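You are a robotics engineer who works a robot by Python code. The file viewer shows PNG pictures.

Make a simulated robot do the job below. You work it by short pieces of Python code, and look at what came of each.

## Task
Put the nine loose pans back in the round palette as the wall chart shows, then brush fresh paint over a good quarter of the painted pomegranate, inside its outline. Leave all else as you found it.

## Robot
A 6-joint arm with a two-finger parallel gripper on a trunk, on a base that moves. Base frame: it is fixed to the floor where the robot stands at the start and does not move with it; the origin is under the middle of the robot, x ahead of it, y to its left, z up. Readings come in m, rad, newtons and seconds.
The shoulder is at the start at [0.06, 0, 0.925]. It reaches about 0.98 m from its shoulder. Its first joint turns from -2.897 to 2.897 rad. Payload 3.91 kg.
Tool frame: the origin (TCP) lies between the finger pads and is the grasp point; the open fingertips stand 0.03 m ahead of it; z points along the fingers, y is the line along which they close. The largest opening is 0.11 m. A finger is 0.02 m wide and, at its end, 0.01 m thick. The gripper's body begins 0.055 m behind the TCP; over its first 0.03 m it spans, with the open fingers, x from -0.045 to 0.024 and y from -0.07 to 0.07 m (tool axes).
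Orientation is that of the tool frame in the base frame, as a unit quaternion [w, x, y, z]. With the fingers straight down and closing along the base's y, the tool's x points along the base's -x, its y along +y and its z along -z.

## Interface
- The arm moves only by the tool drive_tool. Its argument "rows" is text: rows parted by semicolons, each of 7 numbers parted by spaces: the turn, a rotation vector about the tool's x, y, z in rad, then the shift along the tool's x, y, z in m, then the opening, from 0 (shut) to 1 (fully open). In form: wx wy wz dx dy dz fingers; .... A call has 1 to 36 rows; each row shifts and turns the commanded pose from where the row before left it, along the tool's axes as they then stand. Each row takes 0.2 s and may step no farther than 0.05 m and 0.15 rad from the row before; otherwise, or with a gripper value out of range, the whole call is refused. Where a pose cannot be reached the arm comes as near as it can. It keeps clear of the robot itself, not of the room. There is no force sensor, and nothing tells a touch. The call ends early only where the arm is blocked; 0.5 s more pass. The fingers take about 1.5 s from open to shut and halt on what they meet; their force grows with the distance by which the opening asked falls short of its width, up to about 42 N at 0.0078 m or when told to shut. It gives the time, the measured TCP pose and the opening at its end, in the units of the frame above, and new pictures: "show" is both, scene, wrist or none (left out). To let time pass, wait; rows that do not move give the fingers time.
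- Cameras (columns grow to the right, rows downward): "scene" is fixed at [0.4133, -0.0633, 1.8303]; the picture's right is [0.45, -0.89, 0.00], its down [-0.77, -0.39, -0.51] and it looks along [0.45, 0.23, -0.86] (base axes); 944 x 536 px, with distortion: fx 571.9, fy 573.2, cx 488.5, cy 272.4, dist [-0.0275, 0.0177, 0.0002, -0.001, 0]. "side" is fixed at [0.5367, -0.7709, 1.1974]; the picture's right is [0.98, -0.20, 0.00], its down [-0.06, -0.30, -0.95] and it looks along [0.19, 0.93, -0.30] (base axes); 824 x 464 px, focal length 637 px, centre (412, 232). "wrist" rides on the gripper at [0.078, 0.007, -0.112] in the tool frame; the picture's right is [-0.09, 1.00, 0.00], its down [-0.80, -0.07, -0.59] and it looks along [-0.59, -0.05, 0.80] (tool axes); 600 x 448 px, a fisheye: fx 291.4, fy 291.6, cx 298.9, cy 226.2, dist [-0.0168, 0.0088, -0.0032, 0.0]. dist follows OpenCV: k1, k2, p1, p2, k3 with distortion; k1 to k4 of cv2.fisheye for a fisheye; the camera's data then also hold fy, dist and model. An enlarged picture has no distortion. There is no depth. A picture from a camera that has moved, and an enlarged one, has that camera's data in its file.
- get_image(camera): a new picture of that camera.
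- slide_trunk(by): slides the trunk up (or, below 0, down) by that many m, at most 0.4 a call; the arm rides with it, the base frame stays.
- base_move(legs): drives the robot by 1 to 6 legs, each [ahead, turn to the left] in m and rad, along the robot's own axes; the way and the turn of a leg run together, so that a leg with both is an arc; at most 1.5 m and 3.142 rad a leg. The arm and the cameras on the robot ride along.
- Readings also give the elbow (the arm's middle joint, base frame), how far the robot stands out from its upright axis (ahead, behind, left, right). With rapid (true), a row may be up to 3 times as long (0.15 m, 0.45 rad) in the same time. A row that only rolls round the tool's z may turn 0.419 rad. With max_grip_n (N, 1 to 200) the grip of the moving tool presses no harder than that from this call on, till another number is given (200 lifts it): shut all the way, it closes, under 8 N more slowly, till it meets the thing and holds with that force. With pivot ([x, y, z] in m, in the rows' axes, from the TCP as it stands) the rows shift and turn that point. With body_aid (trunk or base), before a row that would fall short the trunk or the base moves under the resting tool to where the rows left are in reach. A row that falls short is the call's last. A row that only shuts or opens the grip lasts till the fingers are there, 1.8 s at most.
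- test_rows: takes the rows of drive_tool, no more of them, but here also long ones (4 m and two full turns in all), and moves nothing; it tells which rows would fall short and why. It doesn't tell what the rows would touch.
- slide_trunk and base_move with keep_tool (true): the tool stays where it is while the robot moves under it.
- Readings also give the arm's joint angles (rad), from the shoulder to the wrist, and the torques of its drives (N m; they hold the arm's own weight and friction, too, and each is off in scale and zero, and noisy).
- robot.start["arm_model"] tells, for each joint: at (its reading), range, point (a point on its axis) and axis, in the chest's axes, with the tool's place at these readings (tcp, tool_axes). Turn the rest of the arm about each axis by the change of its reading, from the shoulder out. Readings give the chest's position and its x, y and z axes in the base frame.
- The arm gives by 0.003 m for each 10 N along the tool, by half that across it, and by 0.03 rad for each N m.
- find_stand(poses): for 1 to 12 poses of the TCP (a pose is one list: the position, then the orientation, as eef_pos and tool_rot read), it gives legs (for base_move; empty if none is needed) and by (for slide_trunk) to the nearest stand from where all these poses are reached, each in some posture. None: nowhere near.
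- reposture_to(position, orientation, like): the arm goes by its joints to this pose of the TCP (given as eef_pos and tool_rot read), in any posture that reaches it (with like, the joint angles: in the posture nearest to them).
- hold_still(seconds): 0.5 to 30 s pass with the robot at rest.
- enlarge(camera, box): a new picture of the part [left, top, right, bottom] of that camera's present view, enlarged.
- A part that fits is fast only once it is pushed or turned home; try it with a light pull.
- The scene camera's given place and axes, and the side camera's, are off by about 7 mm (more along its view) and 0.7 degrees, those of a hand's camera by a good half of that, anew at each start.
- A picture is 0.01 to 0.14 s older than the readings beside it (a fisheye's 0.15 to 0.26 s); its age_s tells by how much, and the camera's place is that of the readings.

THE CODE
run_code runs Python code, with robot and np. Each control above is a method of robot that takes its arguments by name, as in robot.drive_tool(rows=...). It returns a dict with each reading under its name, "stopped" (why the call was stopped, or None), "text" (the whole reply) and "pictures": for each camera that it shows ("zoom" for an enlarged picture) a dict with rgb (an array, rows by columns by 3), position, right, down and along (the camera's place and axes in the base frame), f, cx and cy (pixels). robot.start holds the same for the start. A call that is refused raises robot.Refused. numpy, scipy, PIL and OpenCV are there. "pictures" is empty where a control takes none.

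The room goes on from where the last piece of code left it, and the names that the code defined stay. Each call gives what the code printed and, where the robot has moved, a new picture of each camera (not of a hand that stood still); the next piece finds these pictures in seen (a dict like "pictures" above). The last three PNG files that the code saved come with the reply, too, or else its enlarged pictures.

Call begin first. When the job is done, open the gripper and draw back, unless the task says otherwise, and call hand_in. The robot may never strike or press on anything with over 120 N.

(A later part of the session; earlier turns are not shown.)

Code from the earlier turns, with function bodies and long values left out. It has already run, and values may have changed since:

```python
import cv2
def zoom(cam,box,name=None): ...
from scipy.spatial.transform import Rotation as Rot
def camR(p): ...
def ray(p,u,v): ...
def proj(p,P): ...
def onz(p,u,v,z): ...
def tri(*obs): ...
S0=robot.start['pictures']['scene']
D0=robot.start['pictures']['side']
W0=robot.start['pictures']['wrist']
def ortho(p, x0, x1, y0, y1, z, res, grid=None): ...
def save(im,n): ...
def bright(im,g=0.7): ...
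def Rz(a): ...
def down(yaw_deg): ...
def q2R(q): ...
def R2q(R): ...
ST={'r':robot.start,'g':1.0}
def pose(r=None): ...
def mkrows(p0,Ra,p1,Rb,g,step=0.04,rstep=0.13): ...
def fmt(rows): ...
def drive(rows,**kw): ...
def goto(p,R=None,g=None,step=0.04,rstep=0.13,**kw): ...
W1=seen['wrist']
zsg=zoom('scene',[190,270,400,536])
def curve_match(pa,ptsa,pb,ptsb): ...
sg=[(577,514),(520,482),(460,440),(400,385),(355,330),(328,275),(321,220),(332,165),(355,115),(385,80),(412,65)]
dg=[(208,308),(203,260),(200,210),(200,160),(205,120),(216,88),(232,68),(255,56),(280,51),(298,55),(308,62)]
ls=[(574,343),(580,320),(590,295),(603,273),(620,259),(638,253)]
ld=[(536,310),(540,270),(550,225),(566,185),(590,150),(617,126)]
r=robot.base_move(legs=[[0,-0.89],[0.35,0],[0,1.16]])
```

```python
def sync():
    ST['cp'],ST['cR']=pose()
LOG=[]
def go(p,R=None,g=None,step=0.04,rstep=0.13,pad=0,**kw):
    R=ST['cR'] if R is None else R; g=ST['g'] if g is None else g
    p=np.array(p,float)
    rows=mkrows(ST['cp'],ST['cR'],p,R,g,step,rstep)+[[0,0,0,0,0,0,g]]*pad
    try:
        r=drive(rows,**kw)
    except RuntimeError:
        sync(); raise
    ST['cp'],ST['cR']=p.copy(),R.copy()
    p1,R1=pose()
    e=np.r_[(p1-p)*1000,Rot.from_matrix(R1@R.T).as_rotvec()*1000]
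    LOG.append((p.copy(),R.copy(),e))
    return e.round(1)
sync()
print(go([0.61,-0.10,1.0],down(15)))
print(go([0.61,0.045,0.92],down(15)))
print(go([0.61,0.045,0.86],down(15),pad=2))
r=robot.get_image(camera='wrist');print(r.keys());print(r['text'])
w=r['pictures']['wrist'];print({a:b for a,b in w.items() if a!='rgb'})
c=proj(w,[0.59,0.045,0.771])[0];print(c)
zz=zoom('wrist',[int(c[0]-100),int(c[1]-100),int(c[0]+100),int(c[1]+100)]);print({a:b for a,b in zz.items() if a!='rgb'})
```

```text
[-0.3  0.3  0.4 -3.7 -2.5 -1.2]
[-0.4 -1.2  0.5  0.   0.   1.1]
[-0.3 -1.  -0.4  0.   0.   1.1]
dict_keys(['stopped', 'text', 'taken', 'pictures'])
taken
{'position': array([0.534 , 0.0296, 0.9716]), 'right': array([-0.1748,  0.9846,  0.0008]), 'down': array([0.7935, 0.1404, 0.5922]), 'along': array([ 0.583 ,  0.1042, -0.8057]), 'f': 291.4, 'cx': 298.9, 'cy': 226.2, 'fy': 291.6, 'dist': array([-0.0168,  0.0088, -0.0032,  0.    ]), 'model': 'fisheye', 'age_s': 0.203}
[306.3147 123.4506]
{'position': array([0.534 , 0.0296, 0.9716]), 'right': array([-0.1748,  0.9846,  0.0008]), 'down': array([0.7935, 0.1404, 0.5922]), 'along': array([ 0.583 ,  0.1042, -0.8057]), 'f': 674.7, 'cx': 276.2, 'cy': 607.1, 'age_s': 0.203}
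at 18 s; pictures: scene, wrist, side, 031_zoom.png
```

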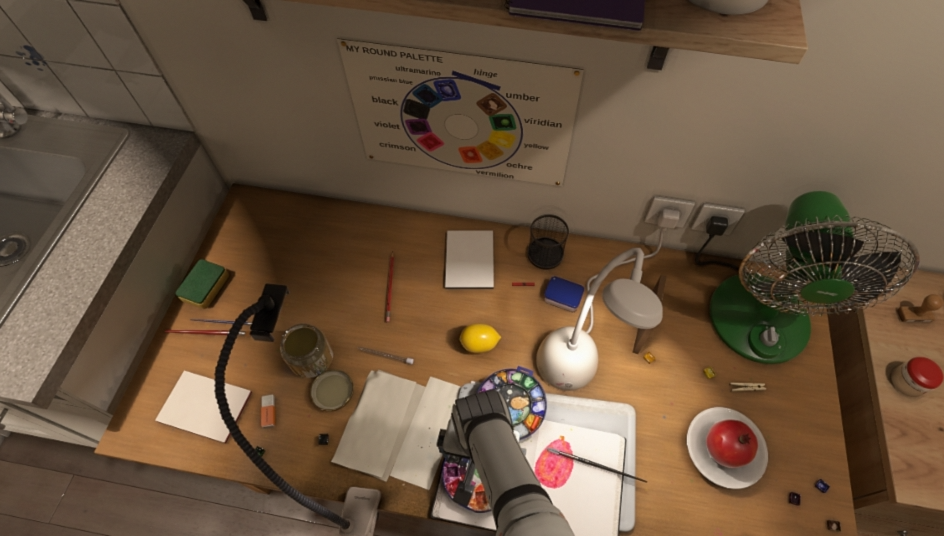

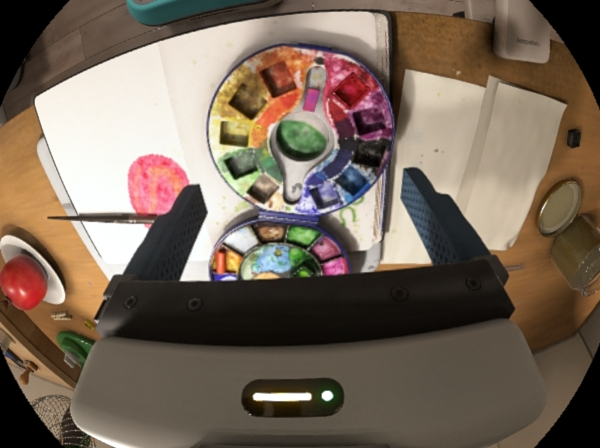

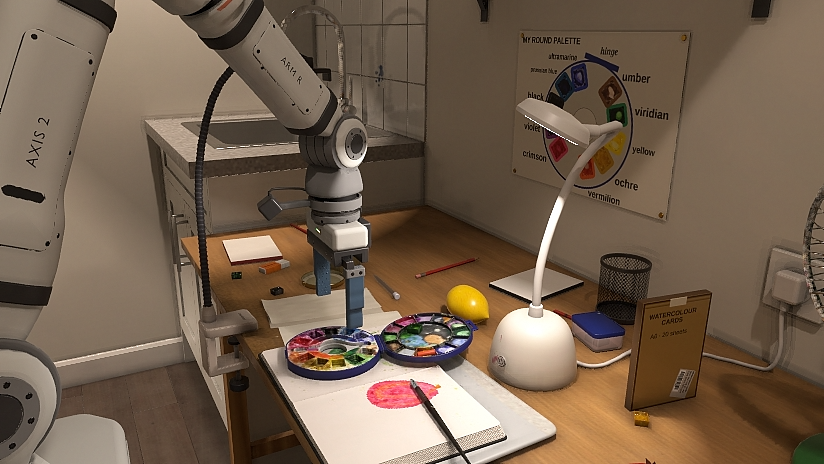

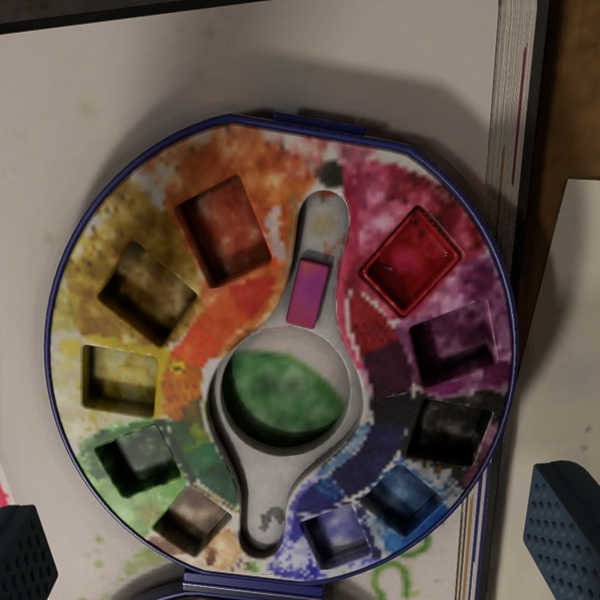

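```python
def wz(center,half,name=None):
    # wrist zoom about a world point
    w=nomcam()
    c=proj(w,center)[0]
    c=np.clip(c,[half,half],[600-half,448-half])
    p=zoom('wrist',[int(c[0]-half),int(c[1]-half),int(c[0]+half),int(c[1]+half)],name)
    p['tp'],p['tR']=pose(); p['cp'],p['cR']=ST['cp'].copy(),ST['cR'].copy()
    p['q']=np.array(ST['r']['joint angles'])
    return p
# nominal hand-eye from readings
tp,tR=pose()
HEp=tR.T@(w['position']-tp);HER=tR.T@camR(w)
print(HEp,HER.T)
def nomcam():
    tp,tR=pose();R=tR@HER
    d={k:v for k,v in W0.items() if k!='rgb'}
    d.update(position=tp+tR@HEp,right=R[:,0],down=R[:,1],along=R[:,2]);return d
PC=np.array([0.59,0.045,0.771])
V=[]
for yaw,z,off in [(15,0.85,0.0),(-30,0.84,0.01),(-75,0.86,0.0),(-110,0.84,0.015),(-50,0.89,0.03),(30,0.83,0.02),(60,0.85,0.0),(105,0.84,0.01),(150,0.86,0),(195,0.84,0.015),(120,0.89,0.03),(45,0.88,-0.01)]:
    a=np.radians(yaw)
    e=go([0.59+off*np.cos(a),0.045+off*np.sin(a),z],down(yaw),pad=3,rstep=0.14)
    p=wz(PC,105);V.append(p)
    print(yaw,e,(p['tR'].T@(p['position']-p['tp'])),Rot.from_matrix(HER.T@p['tR'].T@camR(p)).as_rotvec())
save(np.vstack([np.hstack([cv2.resize(v['rgb'],(300,300)) for v in V[i:i+4]]) for i in (0,4,8)]),'m.png')
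```

```text
[ 0.0768  0.0058 -0.112 ] [[-0.087   0.9962 -0.0008]
 [-0.8027 -0.0706 -0.5922]
 [-0.5901 -0.0509  0.8057]]
15 [-1.1 -1.7  1.8  0.   0.   1.1] [ 0.0762  0.0073 -0.1118] [-0.0002 -0.0002  0.0022]
-30 [-1.1  0.4  1.1  1.   3.9 -0.3] [ 0.0775  0.0063 -0.1107] [-0.0046  0.002  -0.0003]
-75 [-0.8 -0.3 -0.2  0.   0.  -0.8] [ 0.078   0.0078 -0.1117] [-0.0004 -0.0025  0.0001]
-110 [-1.9 -0.3  0.2  4.4  0.7  0.9] [ 0.0794  0.0087 -0.1116] [-0.0027 -0.0001  0.0006]
-50 [ 0.1 -0.2 -0.1  3.5  2.8 -1. ] [ 0.0782  0.0064 -0.1117] [-0.0022 -0.0018 -0.0022]
30 [-0.8 -1.  -0.4 -1.9 -0.5  0.3] [ 0.0774  0.0077 -0.1118] [-0.0031 -0.001   0.0001]
60 [-1.4 -0.5 -0.2  1.7  1.   2.8] [ 0.0766  0.0075 -0.112 ] [-0.003  -0.0042 -0.0013]
105 [-0.4  0.3 -1.6 -1.6  1.2  6.4] [ 0.0785  0.0066 -0.1131] [-0.0025 -0.0016  0.0023]
150 [-0.5 -0.1  0.2 -3.9  1.  -0.3] [ 0.0788  0.0071 -0.11  ] [-0.0034 -0.0033  0.0011]
195 [-0.5  0.3 -1.2  1.7  2.2  1.1] [ 0.0798  0.0076 -0.1127] [-0.0012  0.0022  0.0008]
120 [-1.7  0.9 -0.7 -0.3 -4.5  4.4] [ 0.0797  0.0073 -0.1113] [-0.0049  0.0019  0.0027]
45 [-0.5  0.1 -1.2  0.   0.   0.5] [ 0.0788  0.0065 -0.1122] [-0.0053 -0.0002  0.0007]
at 42 s; pictures: scene, wrist, side, m.png
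```

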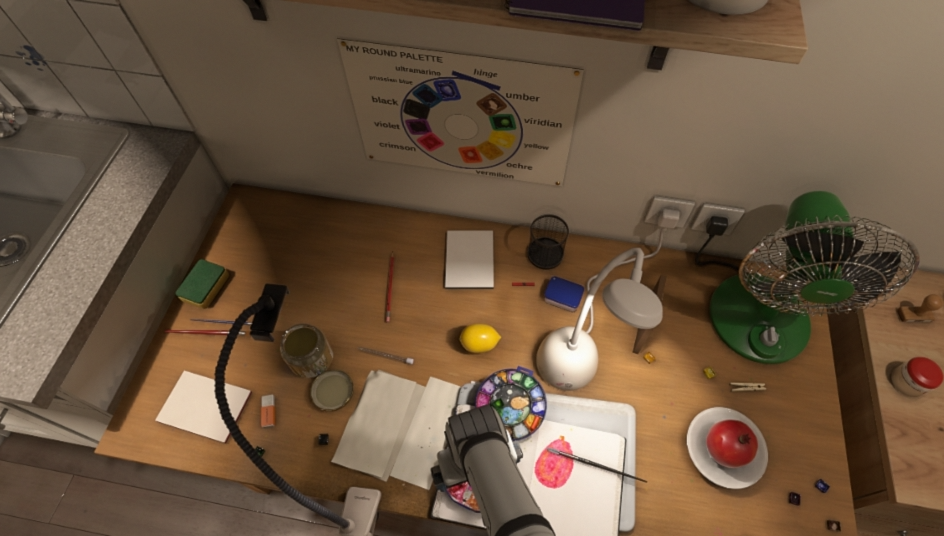

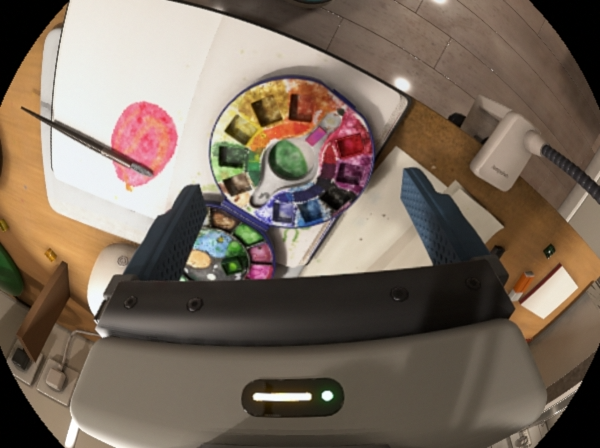

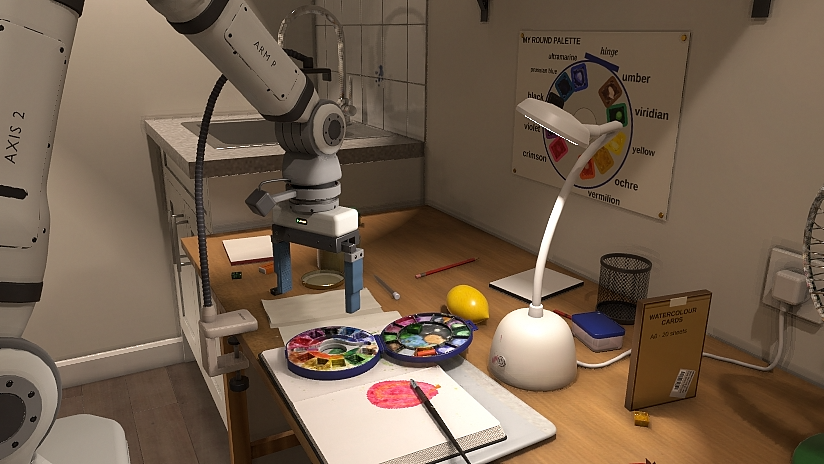

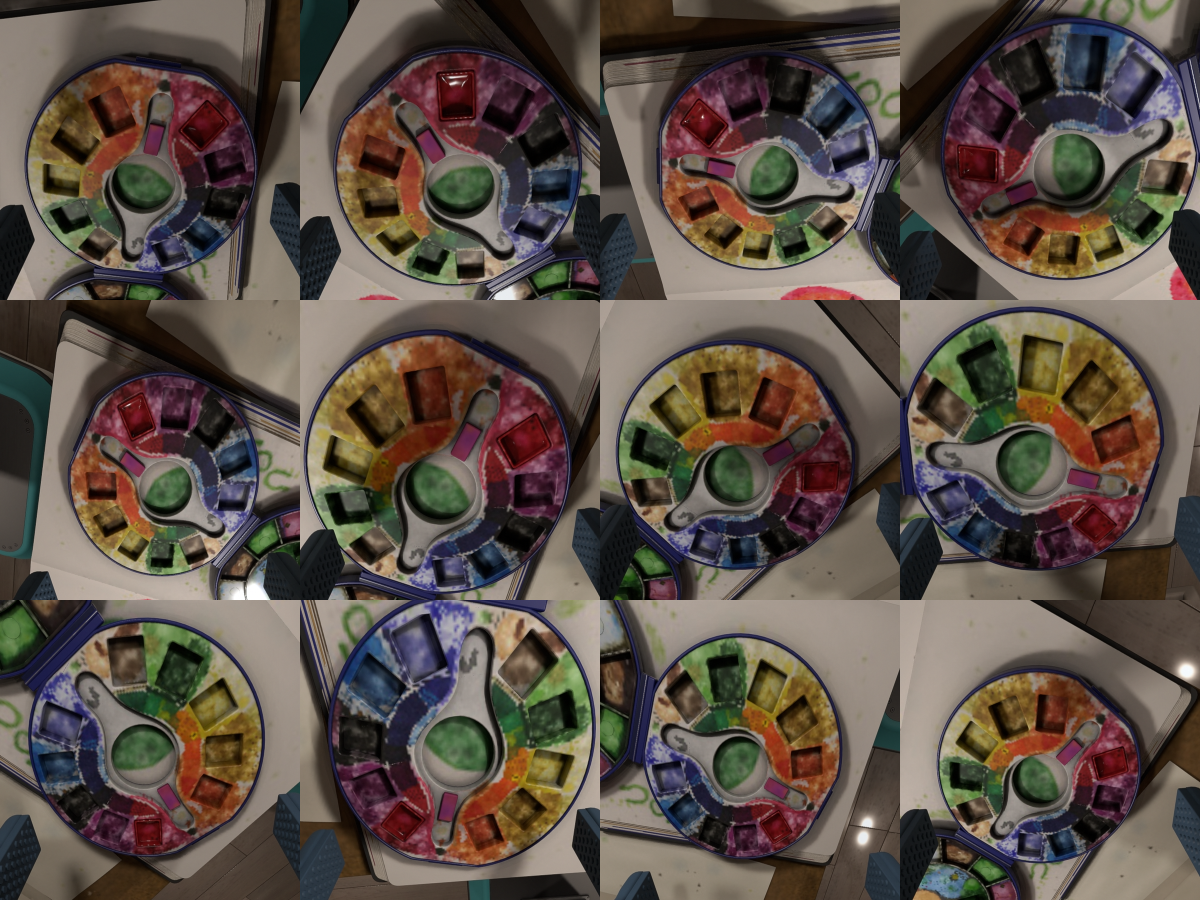

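```python
from scipy.optimize import least_squares
from scipy.sparse import lil_matrix
def withcam(p,pos,R):
    d=dict(p);d.update(position=pos,right=R[:,0],down=R[:,1],along=R[:,2]);return d
def calcam(p,tp=None,tR=None):
    tp=p['cp'] if tp is None else tp; tR=p['cR'] if tR is None else tR
    return withcam(p,tp+tR@HEp,tR@HER)
sift=cv2.SIFT_create(nfeatures=3000,contrastThreshold=0.01)
clahe=cv2.createCLAHE(3.0,(6,6))
def feats(p,c,half,res=0.00025):
    im=ortho(p,c[0]-half,c[0]+half,c[1]-half,c[1]+half,c[2],res)
    g=clahe.apply(cv2.cvtColor(im,cv2.COLOR_RGB2GRAY))
    k,d=sift.detectAndCompute(g,None)
    xy=np.array([a.pt for a in k])
    P=np.c_[c[0]+half-xy[:,1]*res,c[1]+half-xy[:,0]*res,np.full(len(xy),c[2])]
    return P,proj(p,P),d,im
F=[feats(calcam(v),PC,0.075) for v in V]
bf=cv2.BFMatcher()
def match(Fa,Fb,tol=0.015,th=0.0005):
    m=bf.knnMatch(Fa[2],Fb[2],k=2)
    m=np.array([(a.queryIdx,a.trainIdx) for a,b in m if a.distance<0.8*b.distance])
    if len(m)<8: return np.zeros((0,2),int)
    m=m[np.linalg.norm(Fa[0][m[:,0]]-Fb[0][m[:,1]],axis=1)<tol]
    if len(m)<8: return np.zeros((0,2),int)
    H,inl=cv2.findHomography(Fa[0][m[:,0],:2]*1000,Fb[0][m[:,1],:2]*1000,cv2.RANSAC,th*1000)
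    return m[inl.ravel()>0]
M={}
for i in range(12):
    for j in range(i+1,12):
        M[i,j]=match(F[i],F[j],th=0.0004)
print({k:len(v) for k,v in M.items()})
def backp(p,uv,pl):
    # intersect pinhole rays with plane z=pl[0]+pl[1]*(x-PC0)+pl[2]*(y-PC1)
    d=np.c_[(uv[:,0]-p['cx'])/p['f'],(uv[:,1]-p['cy'])/p['f'],np.ones(len(uv))]@camR(p).T
    o=p['position'];n=np.array([-pl[1],-pl[2],1.]);c=pl[0]-pl[1]*PC[0]-pl[2]*PC[1]
    t=(c-o@n)/(d@n);return o+d*t[:,None]
HEp0=np.array([0.078,0.0072,-0.1118]);HER0=HER@Rot.from_rotvec([-0.0028,-0.0008,0.0007]).as_matrix()
def unpack(x):
    hp=HEp0+x[:3];hR=HER0@Rot.from_rotvec(x[3:6]).as_matrix();pl=x[6:9]+[0.771,0,0]
    cams=[]
    for i,v in enumerate(V):
        d=x[9+6*i:15+6*i];tR=Rot.from_rotvec(d[3:]).as_matrix()@v['cR'];tp=v['cp']+d[:3]
        cams.append(withcam(v,tp+tR@hp,tR@hR))
    return hp,hR,pl,cams
def res(x):
    hp,hR,pl,cams=unpack(x);out=[]
    B=[backp(c,f[1],pl) for c,f in zip(cams,F)]
    for (i,j),m in M.items():
        if len(m)>15: out.append(((B[i][m[:,0]]-B[j][m[:,1]])[:,:2]/0.0004).ravel())
    d=x[9:].reshape(-1,6)
    out+= [(d[:,:3]/0.0004).ravel(),(d[:,3:]/0.002).ravel(),x[:3]/0.004,x[3:6]/0.008]
    return np.concatenate(out)
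s=least_squares(res,np.zeros(9+72),x_scale=0.001,loss='soft_l1')
hp,hR,pl,cams=unpack(s.x)
print('rms',np.sqrt(np.mean(s.fun**2))*0.4,'HE',hp,s.x[3:6],'plane',pl)
print((s.x[9:].reshape(-1,6)*1000).round(2))
cov=np.linalg.inv(s.jac.T@s.jac);print(np.sqrt(np.diag(cov))[:9]*1000)
```

```text
{(0, 1): 696, (0, 2): 659, (0, 3): 582, (0, 4): 733, (0, 5): 834, (0, 6): 786, (0, 7): 691, (0, 8): 637, (0, 9): 602, (0, 10): 718, (0, 11): 823, (1, 2): 780, (1, 3): 616, (1, 4): 855, (1, 5): 643, (1, 6): 590, (1, 7): 586, (1, 8): 609, (1, 9): 601, (1, 10): 665, (1, 11): 663, (2, 3): 769, (2, 4): 894, (2, 5): 628, (2, 6): 638, (2, 7): 602, (2, 8): 618, (2, 9): 674, (2, 10): 685, (2, 11): 669, (3, 4): 771, (3, 5): 606, (3, 6): 642, (3, 7): 607, (3, 8): 632, (3, 9): 737, (3, 10): 674, (3, 11): 572, (4, 5): 739, (4, 6): 711, (4, 7): 696, (4, 8): 715, (4, 9): 755, (4, 10): 784, (4, 11): 759, (5, 6): 796, (5, 7): 721, (5, 8): 657, (5, 9): 608, (5, 10): 751, (5, 11): 893, (6, 7): 876, (6, 8): 758, (6, 9): 688, (6, 10): 882, (6, 11): 1034, (7, 8): 935, (7, 9): 755, (7, 10): 997, (7, 11): 862, (8, 9): 863, (8, 10): 1021, (8, 11): 770, (9, 10): 888, (9, 11): 673, (10, 11): 880}
rms 0.20671108498165822 HE [ 0.0264  0.0003 -0.1117] [-0.0024 -0.0035 -0.0033] plane [ 0.9187  0.0007 -0.0005]
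[[  5.46   1.47   0.19   0.59   0.24  -0.47]
 [ -1.26  -1.02   7.46   0.53   0.49  -0.53]
 [  0.78  -9.52  -7.77   0.11   0.03  -0.1 ]
 [ -0.41   1.01   7.39   0.85   0.1   -1.19]
 [-11.06  10.24 -31.03   0.39   0.78   0.52]
 [ -8.8   -4.3   15.04  -1.13  -1.88   0.23]
 [  0.82   6.3   -0.19   0.2   -0.54   2.01]
 [ -3.76  -1.26   7.31  -0.5    0.03   2.23]
 [-10.18   1.47  -8.11  -2.03   0.45  -1.84]
 [  0.76  -1.85   7.29  -0.53   0.67  -1.59]
 [  3.73 -14.63 -31.07   0.4   -0.17   0.07]
 [  8.18  10.5  -23.38   0.74  -0.78   1.21]]
[1.3752 0.7469 4.0016 0.7848 5.3739 7.2044 5.0338 0.9036 0.9372]
at 42 s; pictures: none, as the robot has not moved
```

```python
rng=np.random.default_rng(0)
M2={k:m[rng.permutation(len(m))[:60]] for k,m in M.items()}
def pin(p,P):
    Q=(P-p['position'])@camR(p);return np.c_[p['f']*Q[:,0]/Q[:,2]+p['cx'],p['f']*Q[:,1]/Q[:,2]+p['cy']]
def res(x):
    hp,hR,pl,cams=unpack(x);out=[]
    for (i,j),m in M2.items():
        out.append((pin(cams[j],backp(cams[i],F[i][1][m[:,0]],pl))-F[j][1][m[:,1]]).ravel()/1.0)
        out.append((pin(cams[i],backp(cams[j],F[j][1][m[:,1]],pl))-F[i][1][m[:,0]]).ravel()/1.0)
    d=x[9:].reshape(-1,6)
    out+= [(d[:,:3]/0.0004).ravel(),(d[:,3:]/0.002).ravel(),x[:3]/0.004,x[3:6]/0.008]
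    return np.concatenate(out)
s=least_squares(res,np.zeros(9+72),x_scale=0.001)
hp,hR,pl,cams=unpack(s.x)
print('rms px',np.sqrt(np.mean(s.fun**2)),'HE',hp,s.x[3:6],'plane',pl)
print((s.x[9:].reshape(-1,6)*1000).round(2))
cov=np.linalg.inv(s.jac.T@s.jac);print(np.sqrt(np.diag(cov))[:9]*1000)
ims=[ortho(c,0.52,0.66,-0.025,0.115,pl[0],0.000125).astype(float) for c in cams]
med=np.median(ims,axis=0).astype(np.uint8)
save(bright(med),'med.png')
```

```text
rms px 0.2856248323202164 HE [ 0.0772  0.0063 -0.1121] [-0.0022 -0.006  -0.0002] plane [ 0.7785  0.0006 -0.0005]
[[ 0.26 -0.68  1.93  1.29 -0.15 -0.45]
 [ 0.21  0.16  0.29  0.57  1.01 -0.67]
 [ 0.15 -0.04  0.67 -0.38 -0.01 -0.09]
 [ 0.04  0.2  -0.01  1.34  0.64 -1.36]
 [ 0.15 -0.23 -0.32  1.68  2.29  0.45]
 [ 0.04 -0.15 -0.15 -1.85 -2.28 -0.  ]
 [-0.26  0.34  0.29  0.64 -0.91  1.98]
 [-0.19 -0.14 -0.34 -0.85  0.73  2.33]
 [ 0.65 -0.08 -0.73 -2.53  1.05 -1.81]
 [ 0.14  0.3  -0.54 -1.08  0.98 -1.6 ]
 [-0.81  0.61 -0.55  0.2  -0.52 -0.07]
 [-0.38 -0.29 -0.55  1.21 -1.66  1.12]]
[0.3654 0.4367 3.9931 0.6164 3.6995 4.953  4.094  0.6385 0.6406]
at 42 s; pictures: med.png
```

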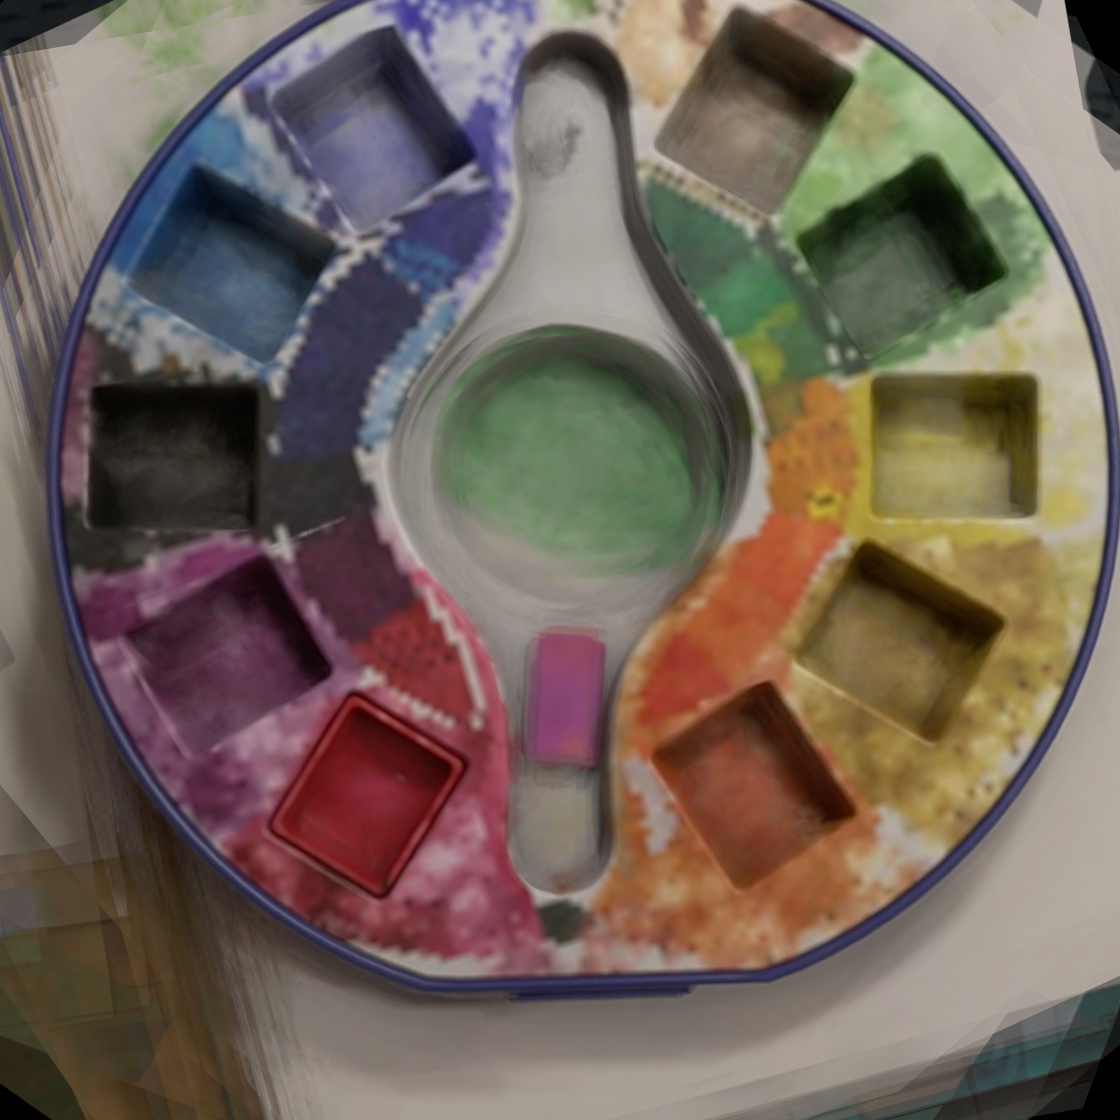

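```python
PC=np.array([0.6035,0.0446,0.778])
for ax,a in [([1,0,0],22),([-1,0,0],22),([0,1,0],25),([0,-1,0],20)]:
    R=down(30)@Rot.from_rotvec(np.radians(a)*np.array(ax)).as_matrix()
    p=PC-R[:,2]*0.105
    e=go(p,R,pad=4);print(p,e)
    V.append(wz(PC,105))
go([0.62,-0.08,0.87],down(15),pad=3)
FZ=[]
for g in [1.0,0.6,0.3,0.0]:
    go(ST['cp'],g=g,pad=2)
    o=ST['r']['opening'];
    p=zoom('wrist',[180,80,430,330]);p['o']=o;FZ.append(p);print(o,p['f'],p['cx'],p['cy'])
save(bright(np.vstack([np.hstack([FZ[0]['rgb'],FZ[1]['rgb']]),np.hstack([FZ[2]['rgb'],FZ[3]['rgb']])]),0.55),'f.png')
```

```text
[0.5838 0.0787 0.8754] [-1.9  1.  -1.   3.6 -4.   3. ]
[0.6232 0.0105 0.8754] [-1.5  2.   0.  -1.2  2.6  2.5]
[0.6419 0.0668 0.8732] [ 0.2 -0.3  0.  -0.3  1.8  0.5]
[0.5724 0.0266 0.8767] [-0.7  0.3 -0.5 -0.1 -0.7  2.2]
0.1101 589.3 282.8 357.5
0.0665 589.3 282.8 357.5
0.0325 589.3 282.8 357.5
0.0 589.3 282.8 357.5
at 57 s; pictures: scene, wrist, side, f.png
```

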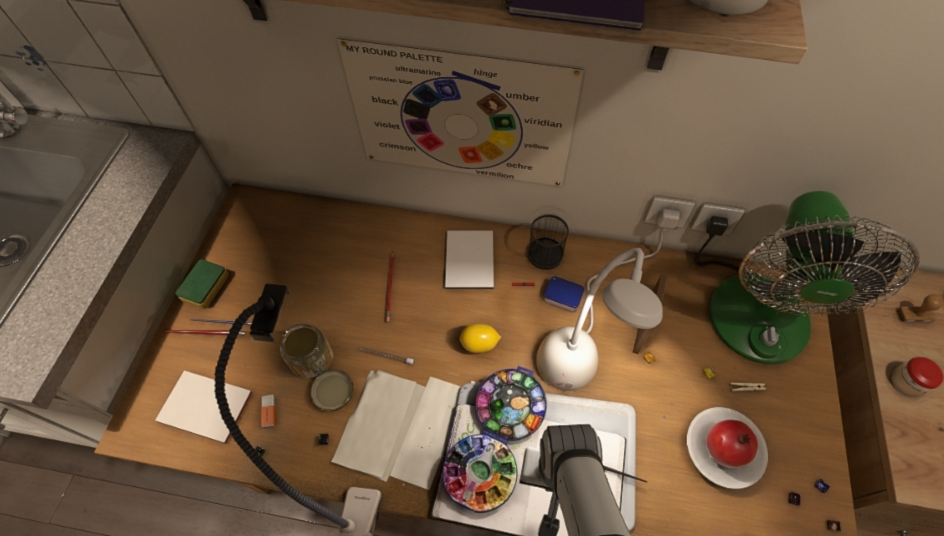

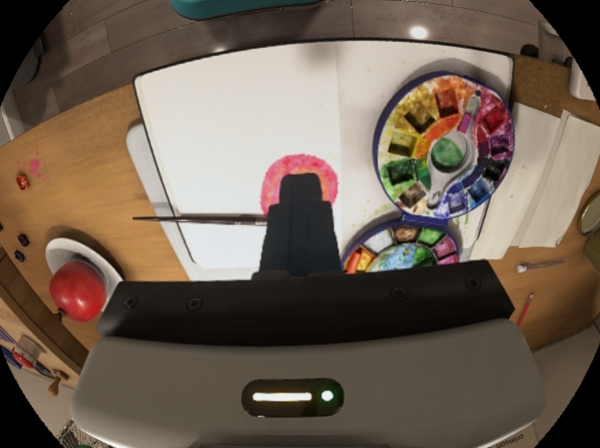

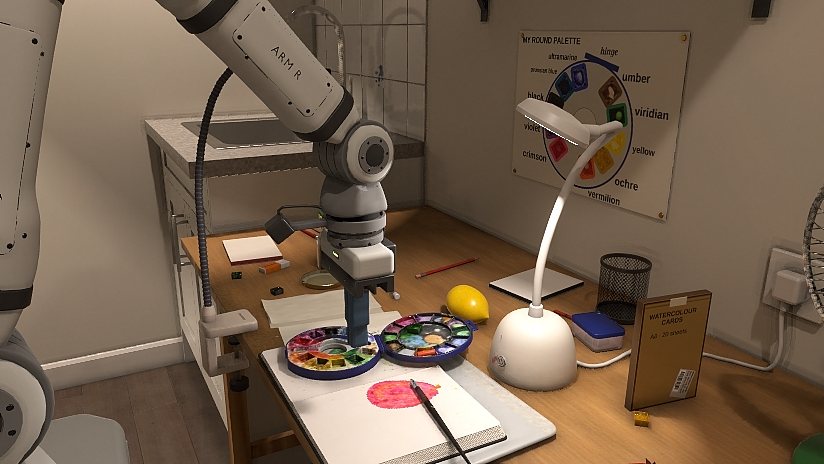

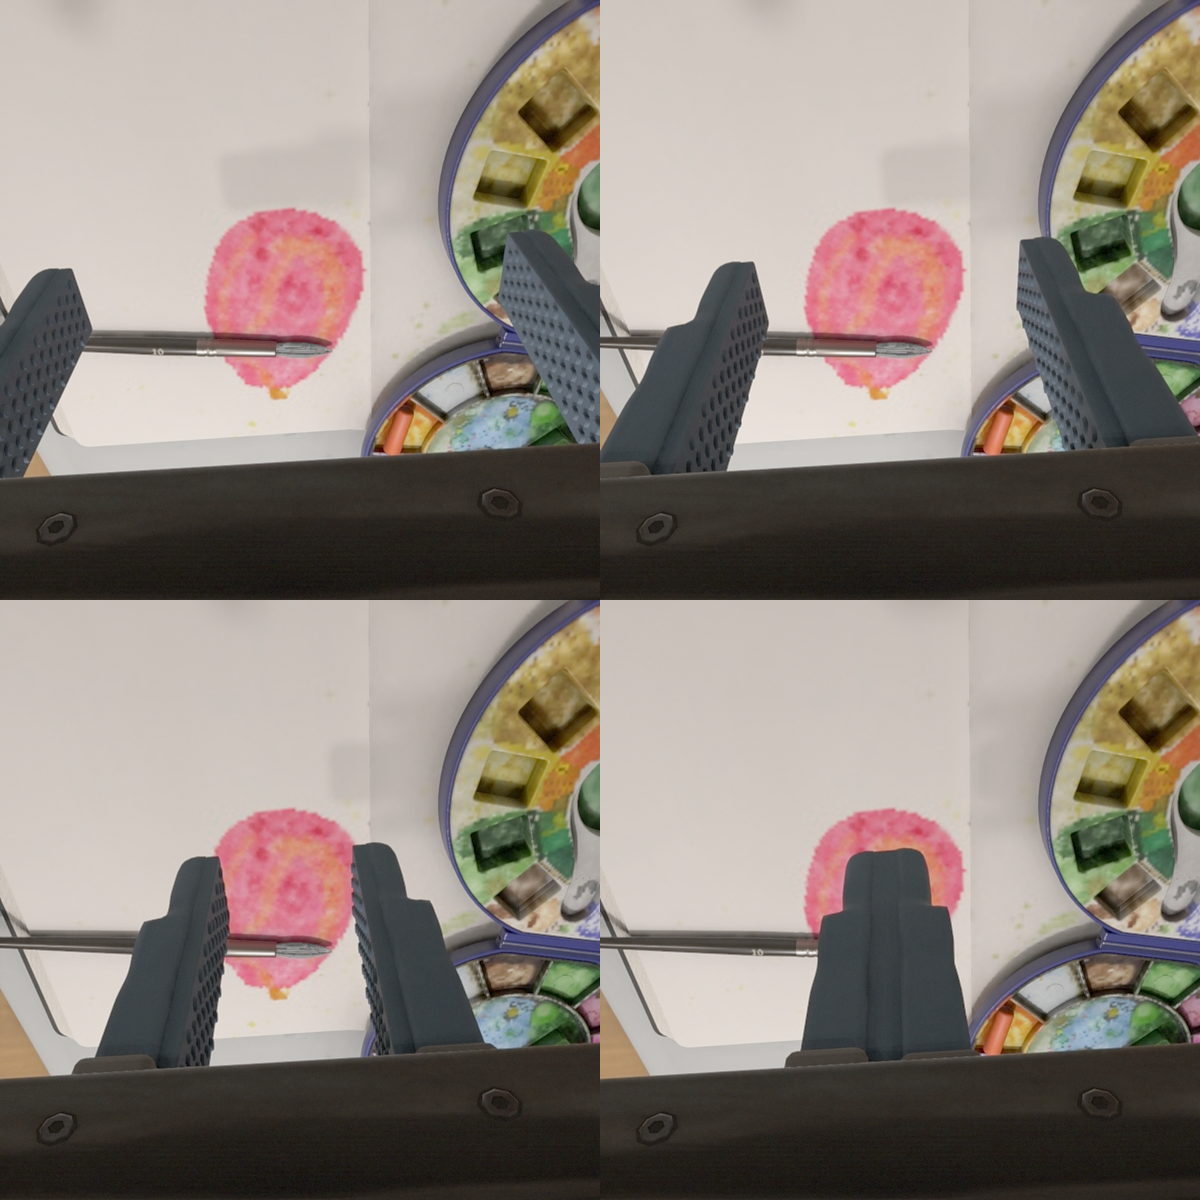

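```python
HEp,HER=hp,hR
F=[feats(calcam(v),PC,0.07) for v in V]
n=len(V);M2={}
for i in range(n):
    for j in range(i+1,n):
        m=match(F[i],F[j],th=0.0003)
        if len(m)>20: M2[i,j]=m[rng.permutation(len(m))[:30]]
s=least_squares(res,np.zeros(9+6*n),x_scale=0.001)
hp,hR,pl,cams=unpack(s.x)
print('rms px',np.sqrt(np.mean(s.fun**2)),'HE',hp,s.x[3:6],'plane',pl)
print((s.x[9:].reshape(-1,6)*1000).round(2))
cov=np.linalg.inv(s.jac.T@s.jac);print(np.sqrt(np.diag(cov))[:9]*1000)
HEp,HER=hp,hR
def toolcam(p): return withcam(p,HEp,HER)
tc=toolcam(FZ[0])
for o,pts in [(0.1101,[(72,268),(92,329),(506,235),(499,301)]),(0.0665,[(154,262),(169,323),(420,240),(417,306)]),(0.0325,[(218,257),(229,319),(353,245),(351,311)])]:
    print(o,[onz(tc,u,v,0.03)*1000 for u,v in pts])
print(onz(tc,283,251,0.03)*1000)
zf=zoom('side',[320,290,400,360])
```

```text
rms px 0.25813297845321775 HE [ 0.0772  0.0066 -0.1082] [-0.0025 -0.0082  0.0028] plane [ 0.7746  0.0004 -0.0006]
[[ 0.15 -0.81  1.88  1.23  0.04 -0.55]
 [ 0.13  0.02  0.25  1.01  1.51 -0.64]
 [ 0.09 -0.08  0.65 -0.18  0.09 -0.11]
 [-0.02  0.17 -0.04  1.65  0.7  -1.44]
 [-0.05 -0.3  -0.31  1.14  2.1   0.16]
 [-0.01 -0.33 -0.19 -2.03 -1.87 -0.09]
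 [-0.31  0.19  0.26  0.23 -0.42  1.85]
 [-0.16 -0.25 -0.38 -1.84  0.99  2.23]
 [ 0.7  -0.28 -0.77 -1.98  1.16 -1.94]
 [ 0.18  0.23 -0.55 -0.81  0.87 -1.55]
 [-0.65  0.47 -0.54  0.34 -0.07 -0.19]
 [-0.44 -0.36 -0.56  0.47 -0.9   1.01]
 [-0.24  0.34  0.34  2.11 -2.07  0.57]
 [-0.31  1.15 -0.34  0.71  0.69  0.96]
 [ 0.93 -0.27  0.06 -0.11 -0.28 -0.51]
 [ 0.02  0.1   0.23 -1.46 -1.88  0.39]]
[0.309  0.2084 0.9957 0.5823 1.4915 1.9329 0.5282 0.6099 0.6116]
0.1101 [array([  9.269 , -56.1982,  30.    ]), array([-10.0859, -56.5052,  30.    ]), array([ 8.1697, 56.0619, 30.    ]), array([-11.3696,  56.6769,  30.    ])]
0.0665 [array([  8.9873, -34.3028,  30.    ]), array([-10.1043, -34.3925,  30.    ]), array([ 8.8095, 34.507 , 30.    ]), array([-10.9111,  34.5324,  30.    ])]
0.0325 [array([  8.8604, -17.4239,  30.    ]), array([-10.3399, -17.4369,  30.    ]), array([ 9.0049, 17.5215, 30.    ]), array([-10.8546,  16.4864,  30.    ])]
[ 8.9932 -0.4664 30.    ]
at 57 s; pictures: 076_zoom.png
```

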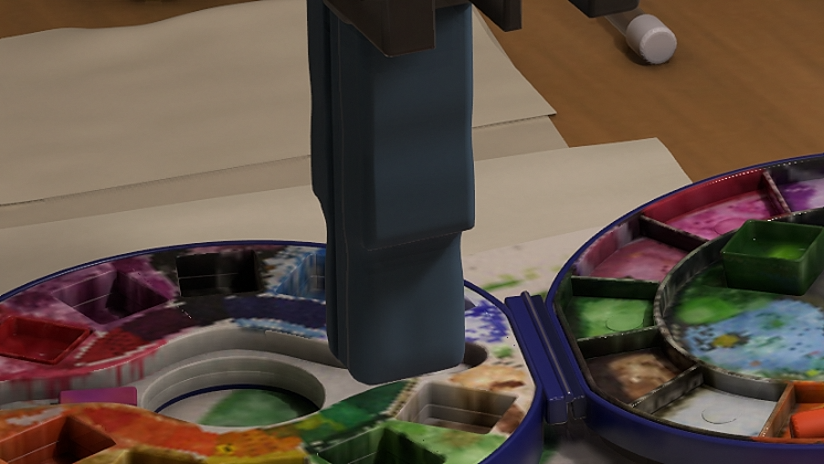

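```python
ZP=pl[0]
ims=[ortho(c,0.5335,0.6735,-0.0255,0.1145,ZP,0.000125).astype(float) for c in cams]
med=np.median(ims,axis=0).astype(np.uint8)
PALCAMS=cams
def rect(c,a,L,Wd,z):
    u=np.array([np.cos(a),np.sin(a)]);v=np.array([-u[1],u[0]])
    return np.array([list(np.array(c[:2])+i*u*L/2+j*v*Wd/2)+[z] for i,j in [(1,1),(1,-1),(-1,-1),(-1,1)]])
def drawo(im,P,x1,y1,res,col=(0,255,0)):
    pts=np.c_[(y1-P[:,1])/res,(x1-P[:,0])/res]
    cv2.polylines(im,[np.round(pts*16).astype(np.int32)],True,col,1,cv2.LINE_AA,4)
names={'ultra':30,'prussian':60,'black':90,'violet':120,'crimson':150,'verm':210,'ochre':240,'yellow':270,'viridian':300,'umber':330}
def wells(c,th,rad=0.0489):
    return {k:(np.array([c[0]+rad*np.cos(np.radians(a)+th),c[1]+rad*np.sin(np.radians(a)+th)]),np.radians(a)+th) for k,a in names.items()}
PAL=[np.array([0.6037,0.0446]),np.radians(0.6)]
im=bright(med).copy()
for k,(c,a) in wells(*PAL).items(): drawo(im,rect(c,a,0.021,0.0182,ZP),0.6735,0.1145,0.000125)
save(im,'med.png')
go([0.66,-0.25,0.90],down(15),g=0.6)
PV=[]
c=np.array([0.707,-0.43,0.745])
for yaw in [15,-60,100]:
    go([c[0],c[1],0.83],down(yaw),g=0.6,pad=4)
    PV.append(wz(c,40))
save(bright(np.hstack([p['rgb'] for p in PV])),'p.png')
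```

```text
at 69 s; pictures: scene, wrist, side, med.png, p.png
```

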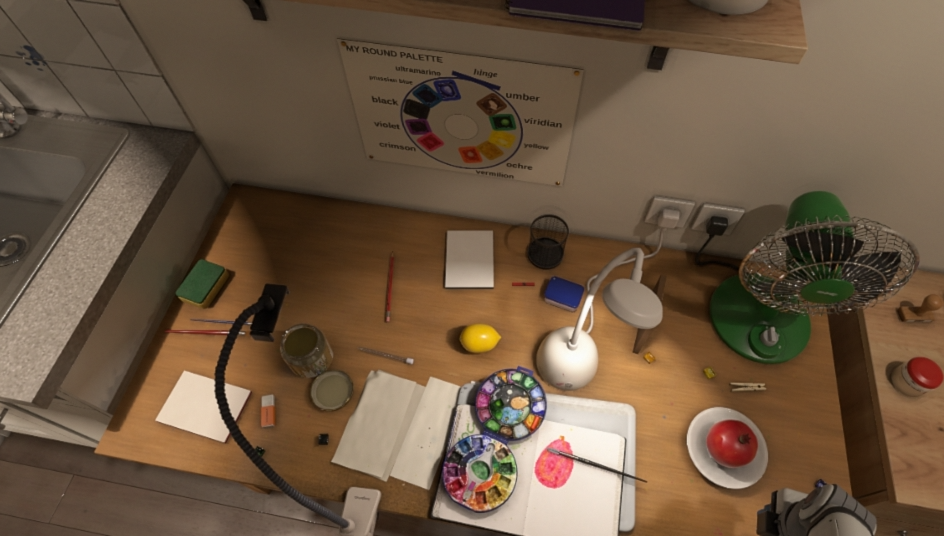

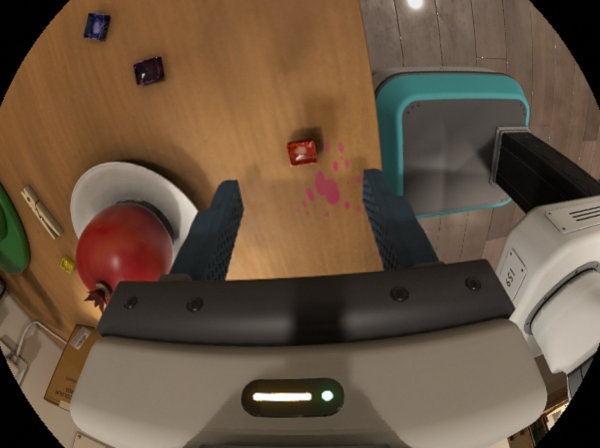

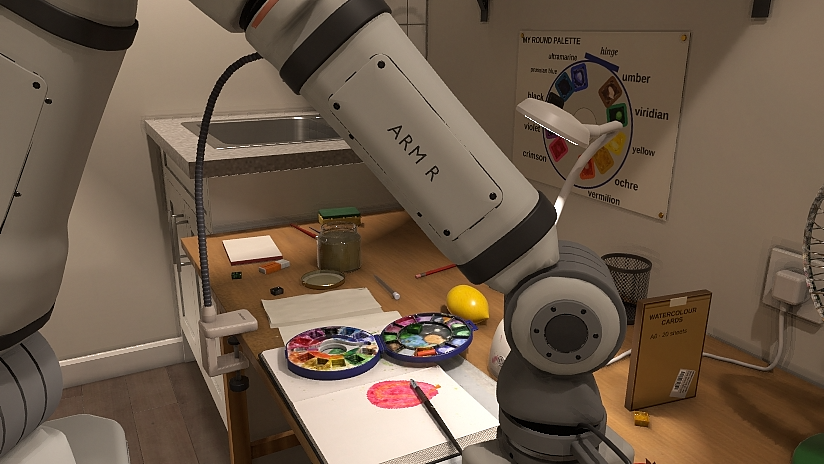

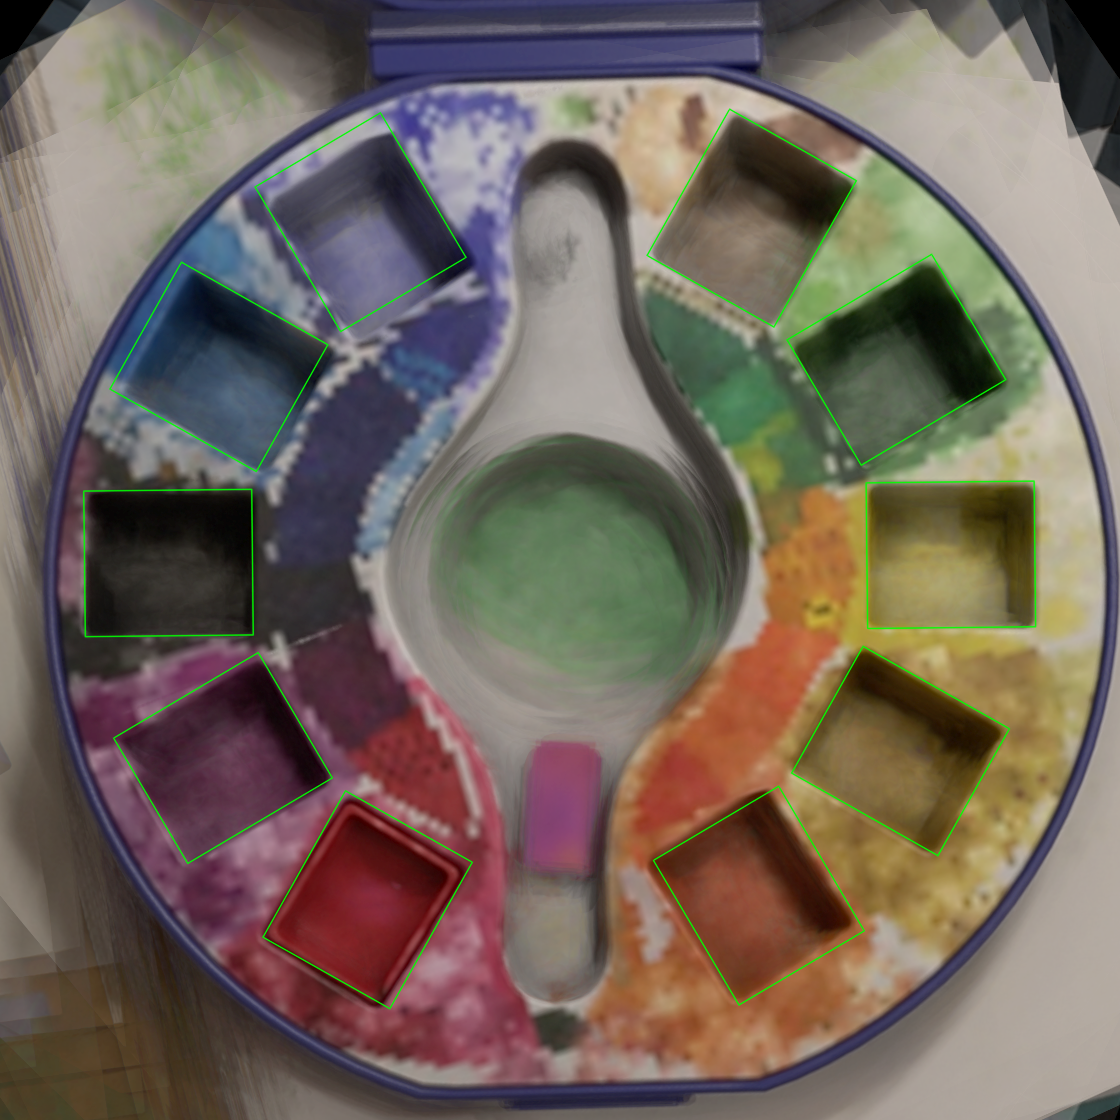

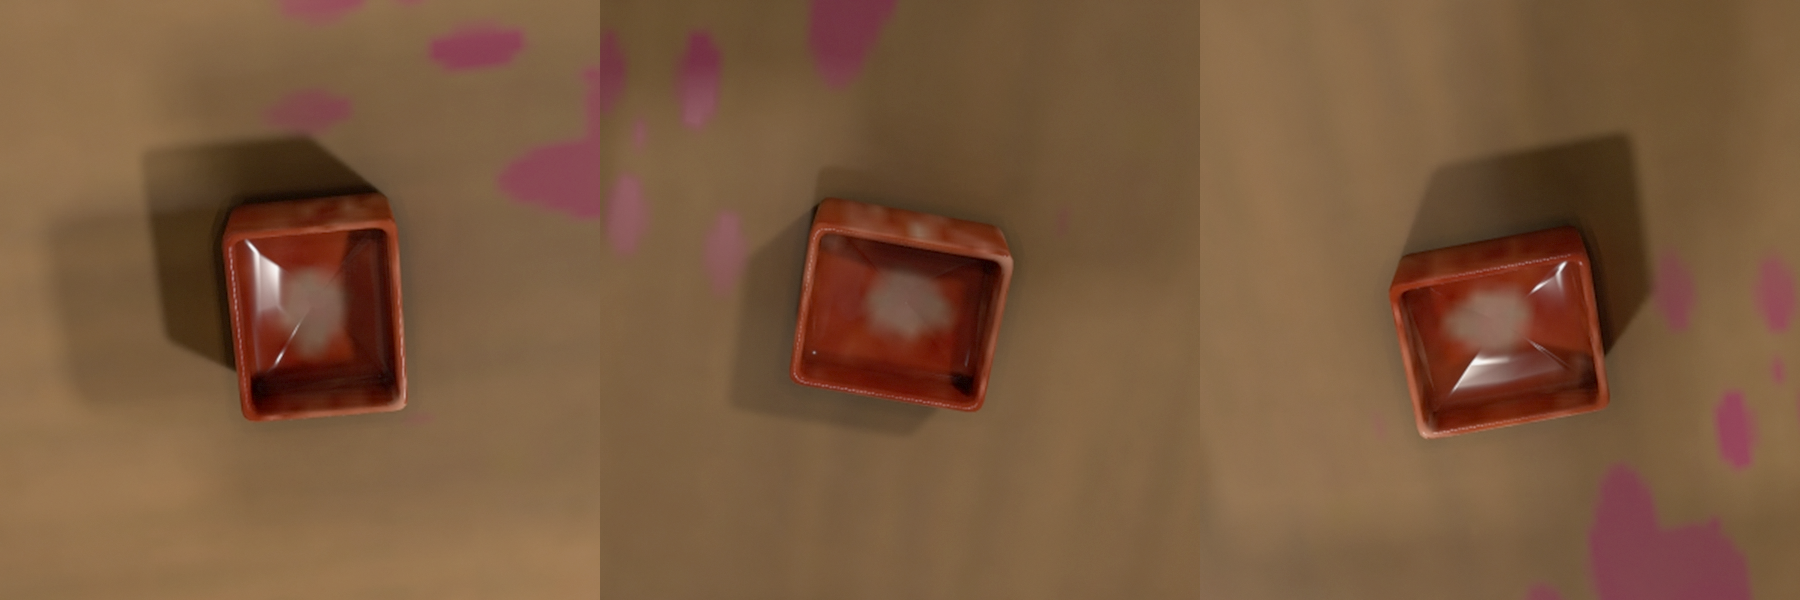

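```python
def fitrect(obs,z0,free=('z','L','W'),L0=0.0192,W0=0.016):
    c0=[calcam(p) if 'cp' in p else p for p,_ in obs]
    P=np.array([onz(c0[0],u,v,z0) for u,v in obs[0][1]])
    e1=P[1]-P[0]+P[2]-P[3];e2=P[2]-P[1]+P[3]-P[0]
    e=e1 if np.linalg.norm(e1)>np.linalg.norm(e2) else e2
    x0=np.array([*P.mean(0)[:2],np.arctan2(e[1],e[0]),z0,L0,W0])
    def f(x):
        Rr=rect(x[:2],x[2],x[4],x[5],x[3]);out=[]
        for c,(_,uv) in zip(c0,obs):
            q=proj(c,Rr)
            for a in uv:
                d=q-np.array(a);out+=list(d[np.linalg.norm(d,axis=1).argmin()])
        for i,k in zip((3,4,5),'zLW'):
            if k not in free: out.append((x[i]-x0[i])*1e7)
        return np.array(out)
    s=least_squares(f,x0,x_scale=[1e-3,1e-3,.1,1e-3,1e-3,1e-3])
    return s.x,np.sqrt(np.mean(s.fun**2))
obs=[(PV[0],[(221,231),(398,219),(407,408),(243,421)]),(PV[1],[(212,224),(415,256),(382,412),(189,383)]),(PV[2],[(190,288),(389,254),(411,407),(220,440)])]
x,e=fitrect(obs,0.748);print(x,np.degrees(x[2]),e)
for o in obs: print(fitrect([o],x[3],free='LW'))
C=[calcam(p) for p in PV]
print('spot a',tri((C[0],311,110),(C[1],126,250),(C[2],472,292)))
print('spot b',tri((C[0],477,48),(C[1],100,78),(C[2],577,293)))
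# bottom corners: near edges
for c,pts in zip(C,[[(229,203),(390,192)],[(220,196),(405,226)],[(202,255),(381,225)]]):
    for z in (0.738,0.74):
        P=np.array([onz(c,u,v,z) for u,v in pts])-np.array([x[0],x[1],0]);print(z,(P@Rz(x[2]))[:,:2].ravel()*1000)
```

```text
[ 0.7063 -0.4293  0.2568  0.7503  0.0196  0.0164] 14.71324452132617 2.3747519593937665
(array([ 0.7063, -0.4291,  0.249 ,  0.7503,  0.0195,  0.0168]), np.float64(0.7400284948745526))
(array([ 0.7066, -0.4293,  0.2678,  0.7503,  0.0197,  0.0164]), np.float64(0.2822786116319946))
(array([ 0.706 , -0.4295, -2.8872,  0.7503,  0.0196,  0.0161]), np.float64(0.6237930277348358))
spot a (array([ 0.689 , -0.433 ,  0.7412]), array([0.0003, 0.0002, 0.0002]))
spot b (array([ 0.68  , -0.4226,  0.7288]), array([0.0068, 0.0011, 0.0077]))
0.738 [-8.3292 -8.0049 -8.0029  8.2164]
0.74 [-9.0124 -7.8716 -8.6893  8.1877]
0.738 [-8.9914  6.5415  9.9824  6.7423]
0.74 [-9.0363  7.2285  9.7479  7.4273]
0.738 [ 8.8805 -6.8488 -9.6289 -6.7121]
0.74 [ 8.6677 -7.552  -9.6568 -7.4166]
at 69 s; pictures: none, as the robot has not moved
```

```python
ZD=0.7403;ZT=0.7503;TIP=0.029;PL,PW=0.0195,0.0163
# palette reference features
REF=[]
for c in PALCAMS[:12]:
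    f=feats(c,np.array([PAL[0][0],PAL[0][1],ZP]),0.07)
    r_=np.linalg.norm(f[0][:,:2]-PAL[0],axis=1);k=(r_<0.063)&(r_>0.024)
    REF.append((f[0][k],None,f[2][k]))
def reloc(p,shift=np.zeros(2),verbose=True):
    # tool pose in the palette map frame
    tp0=p['cp']-np.r_[shift,0]
    c=calcam(p,tp0)
    f=feats(c,np.array([PAL[0][0],PAL[0][1],ZP]),0.075)
    P=[];U=[]
    for R_ in REF:
        m=match(R_,f,tol=0.02,th=0.0003)
        if len(m)>10: P.append(R_[0][m[:,0]]);U.append(f[1][m[:,1]])
    P=np.vstack(P);U=np.vstack(U)
    def g(x):
        cc=calcam(p,tp0+x[:3],Rot.from_rotvec(x[3:]).as_matrix()@p['cR'])
        return np.r_[(pin(cc,P)-U).ravel()/1.0,x[3:]/0.004]
    s=least_squares(g,np.zeros(6),x_scale=1e-3,loss='soft_l1')
    if verbose: print('reloc n',len(P),'rms',np.sqrt(np.mean(s.fun**2)).round(2),'d',(s.x*1000).round(2))
    return tp0+s.x[:3],Rot.from_rotvec(s.x[3:]).as_matrix()@p['cR']
def tz(half=40,z=0.026,name=None):
    tp,tR=pose();return wz(tp+tR@[0,0,z],half,name)
def drawp(im,c,P,col=(0,255,0)):
    cv2.polylines(im,[np.round(proj(c,P)*16).astype(np.int32)],True,col,1,cv2.LINE_AA,4)
pan=x.copy()
go([pan[0],pan[1],0.83],down(14.7),g=0.28)
print(go([pan[0],pan[1],0.79],step=0.02,pad=3))
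p=tz();im=bright(p['rgb']).copy();drawp(im,calcam(p),rect(pan,pan[2],PL,PW,ZT))
print(go([pan[0],pan[1],ZT-0.0045+TIP],step=0.005,pad=3))
p2=tz();im2=bright(p2['rgb']).copy();drawp(im2,calcam(p2),rect(pan,pan[2],PL,PW,ZT))
save(np.hstack([im,im2]),'p.png')
```

```text
[-2.   1.9 -1.1 -0.5  4.   0.1]
[ 0.2  0.5 -0.1  1.5  4.2  0.1]
at 74 s; pictures: scene, wrist, side, p.png
```

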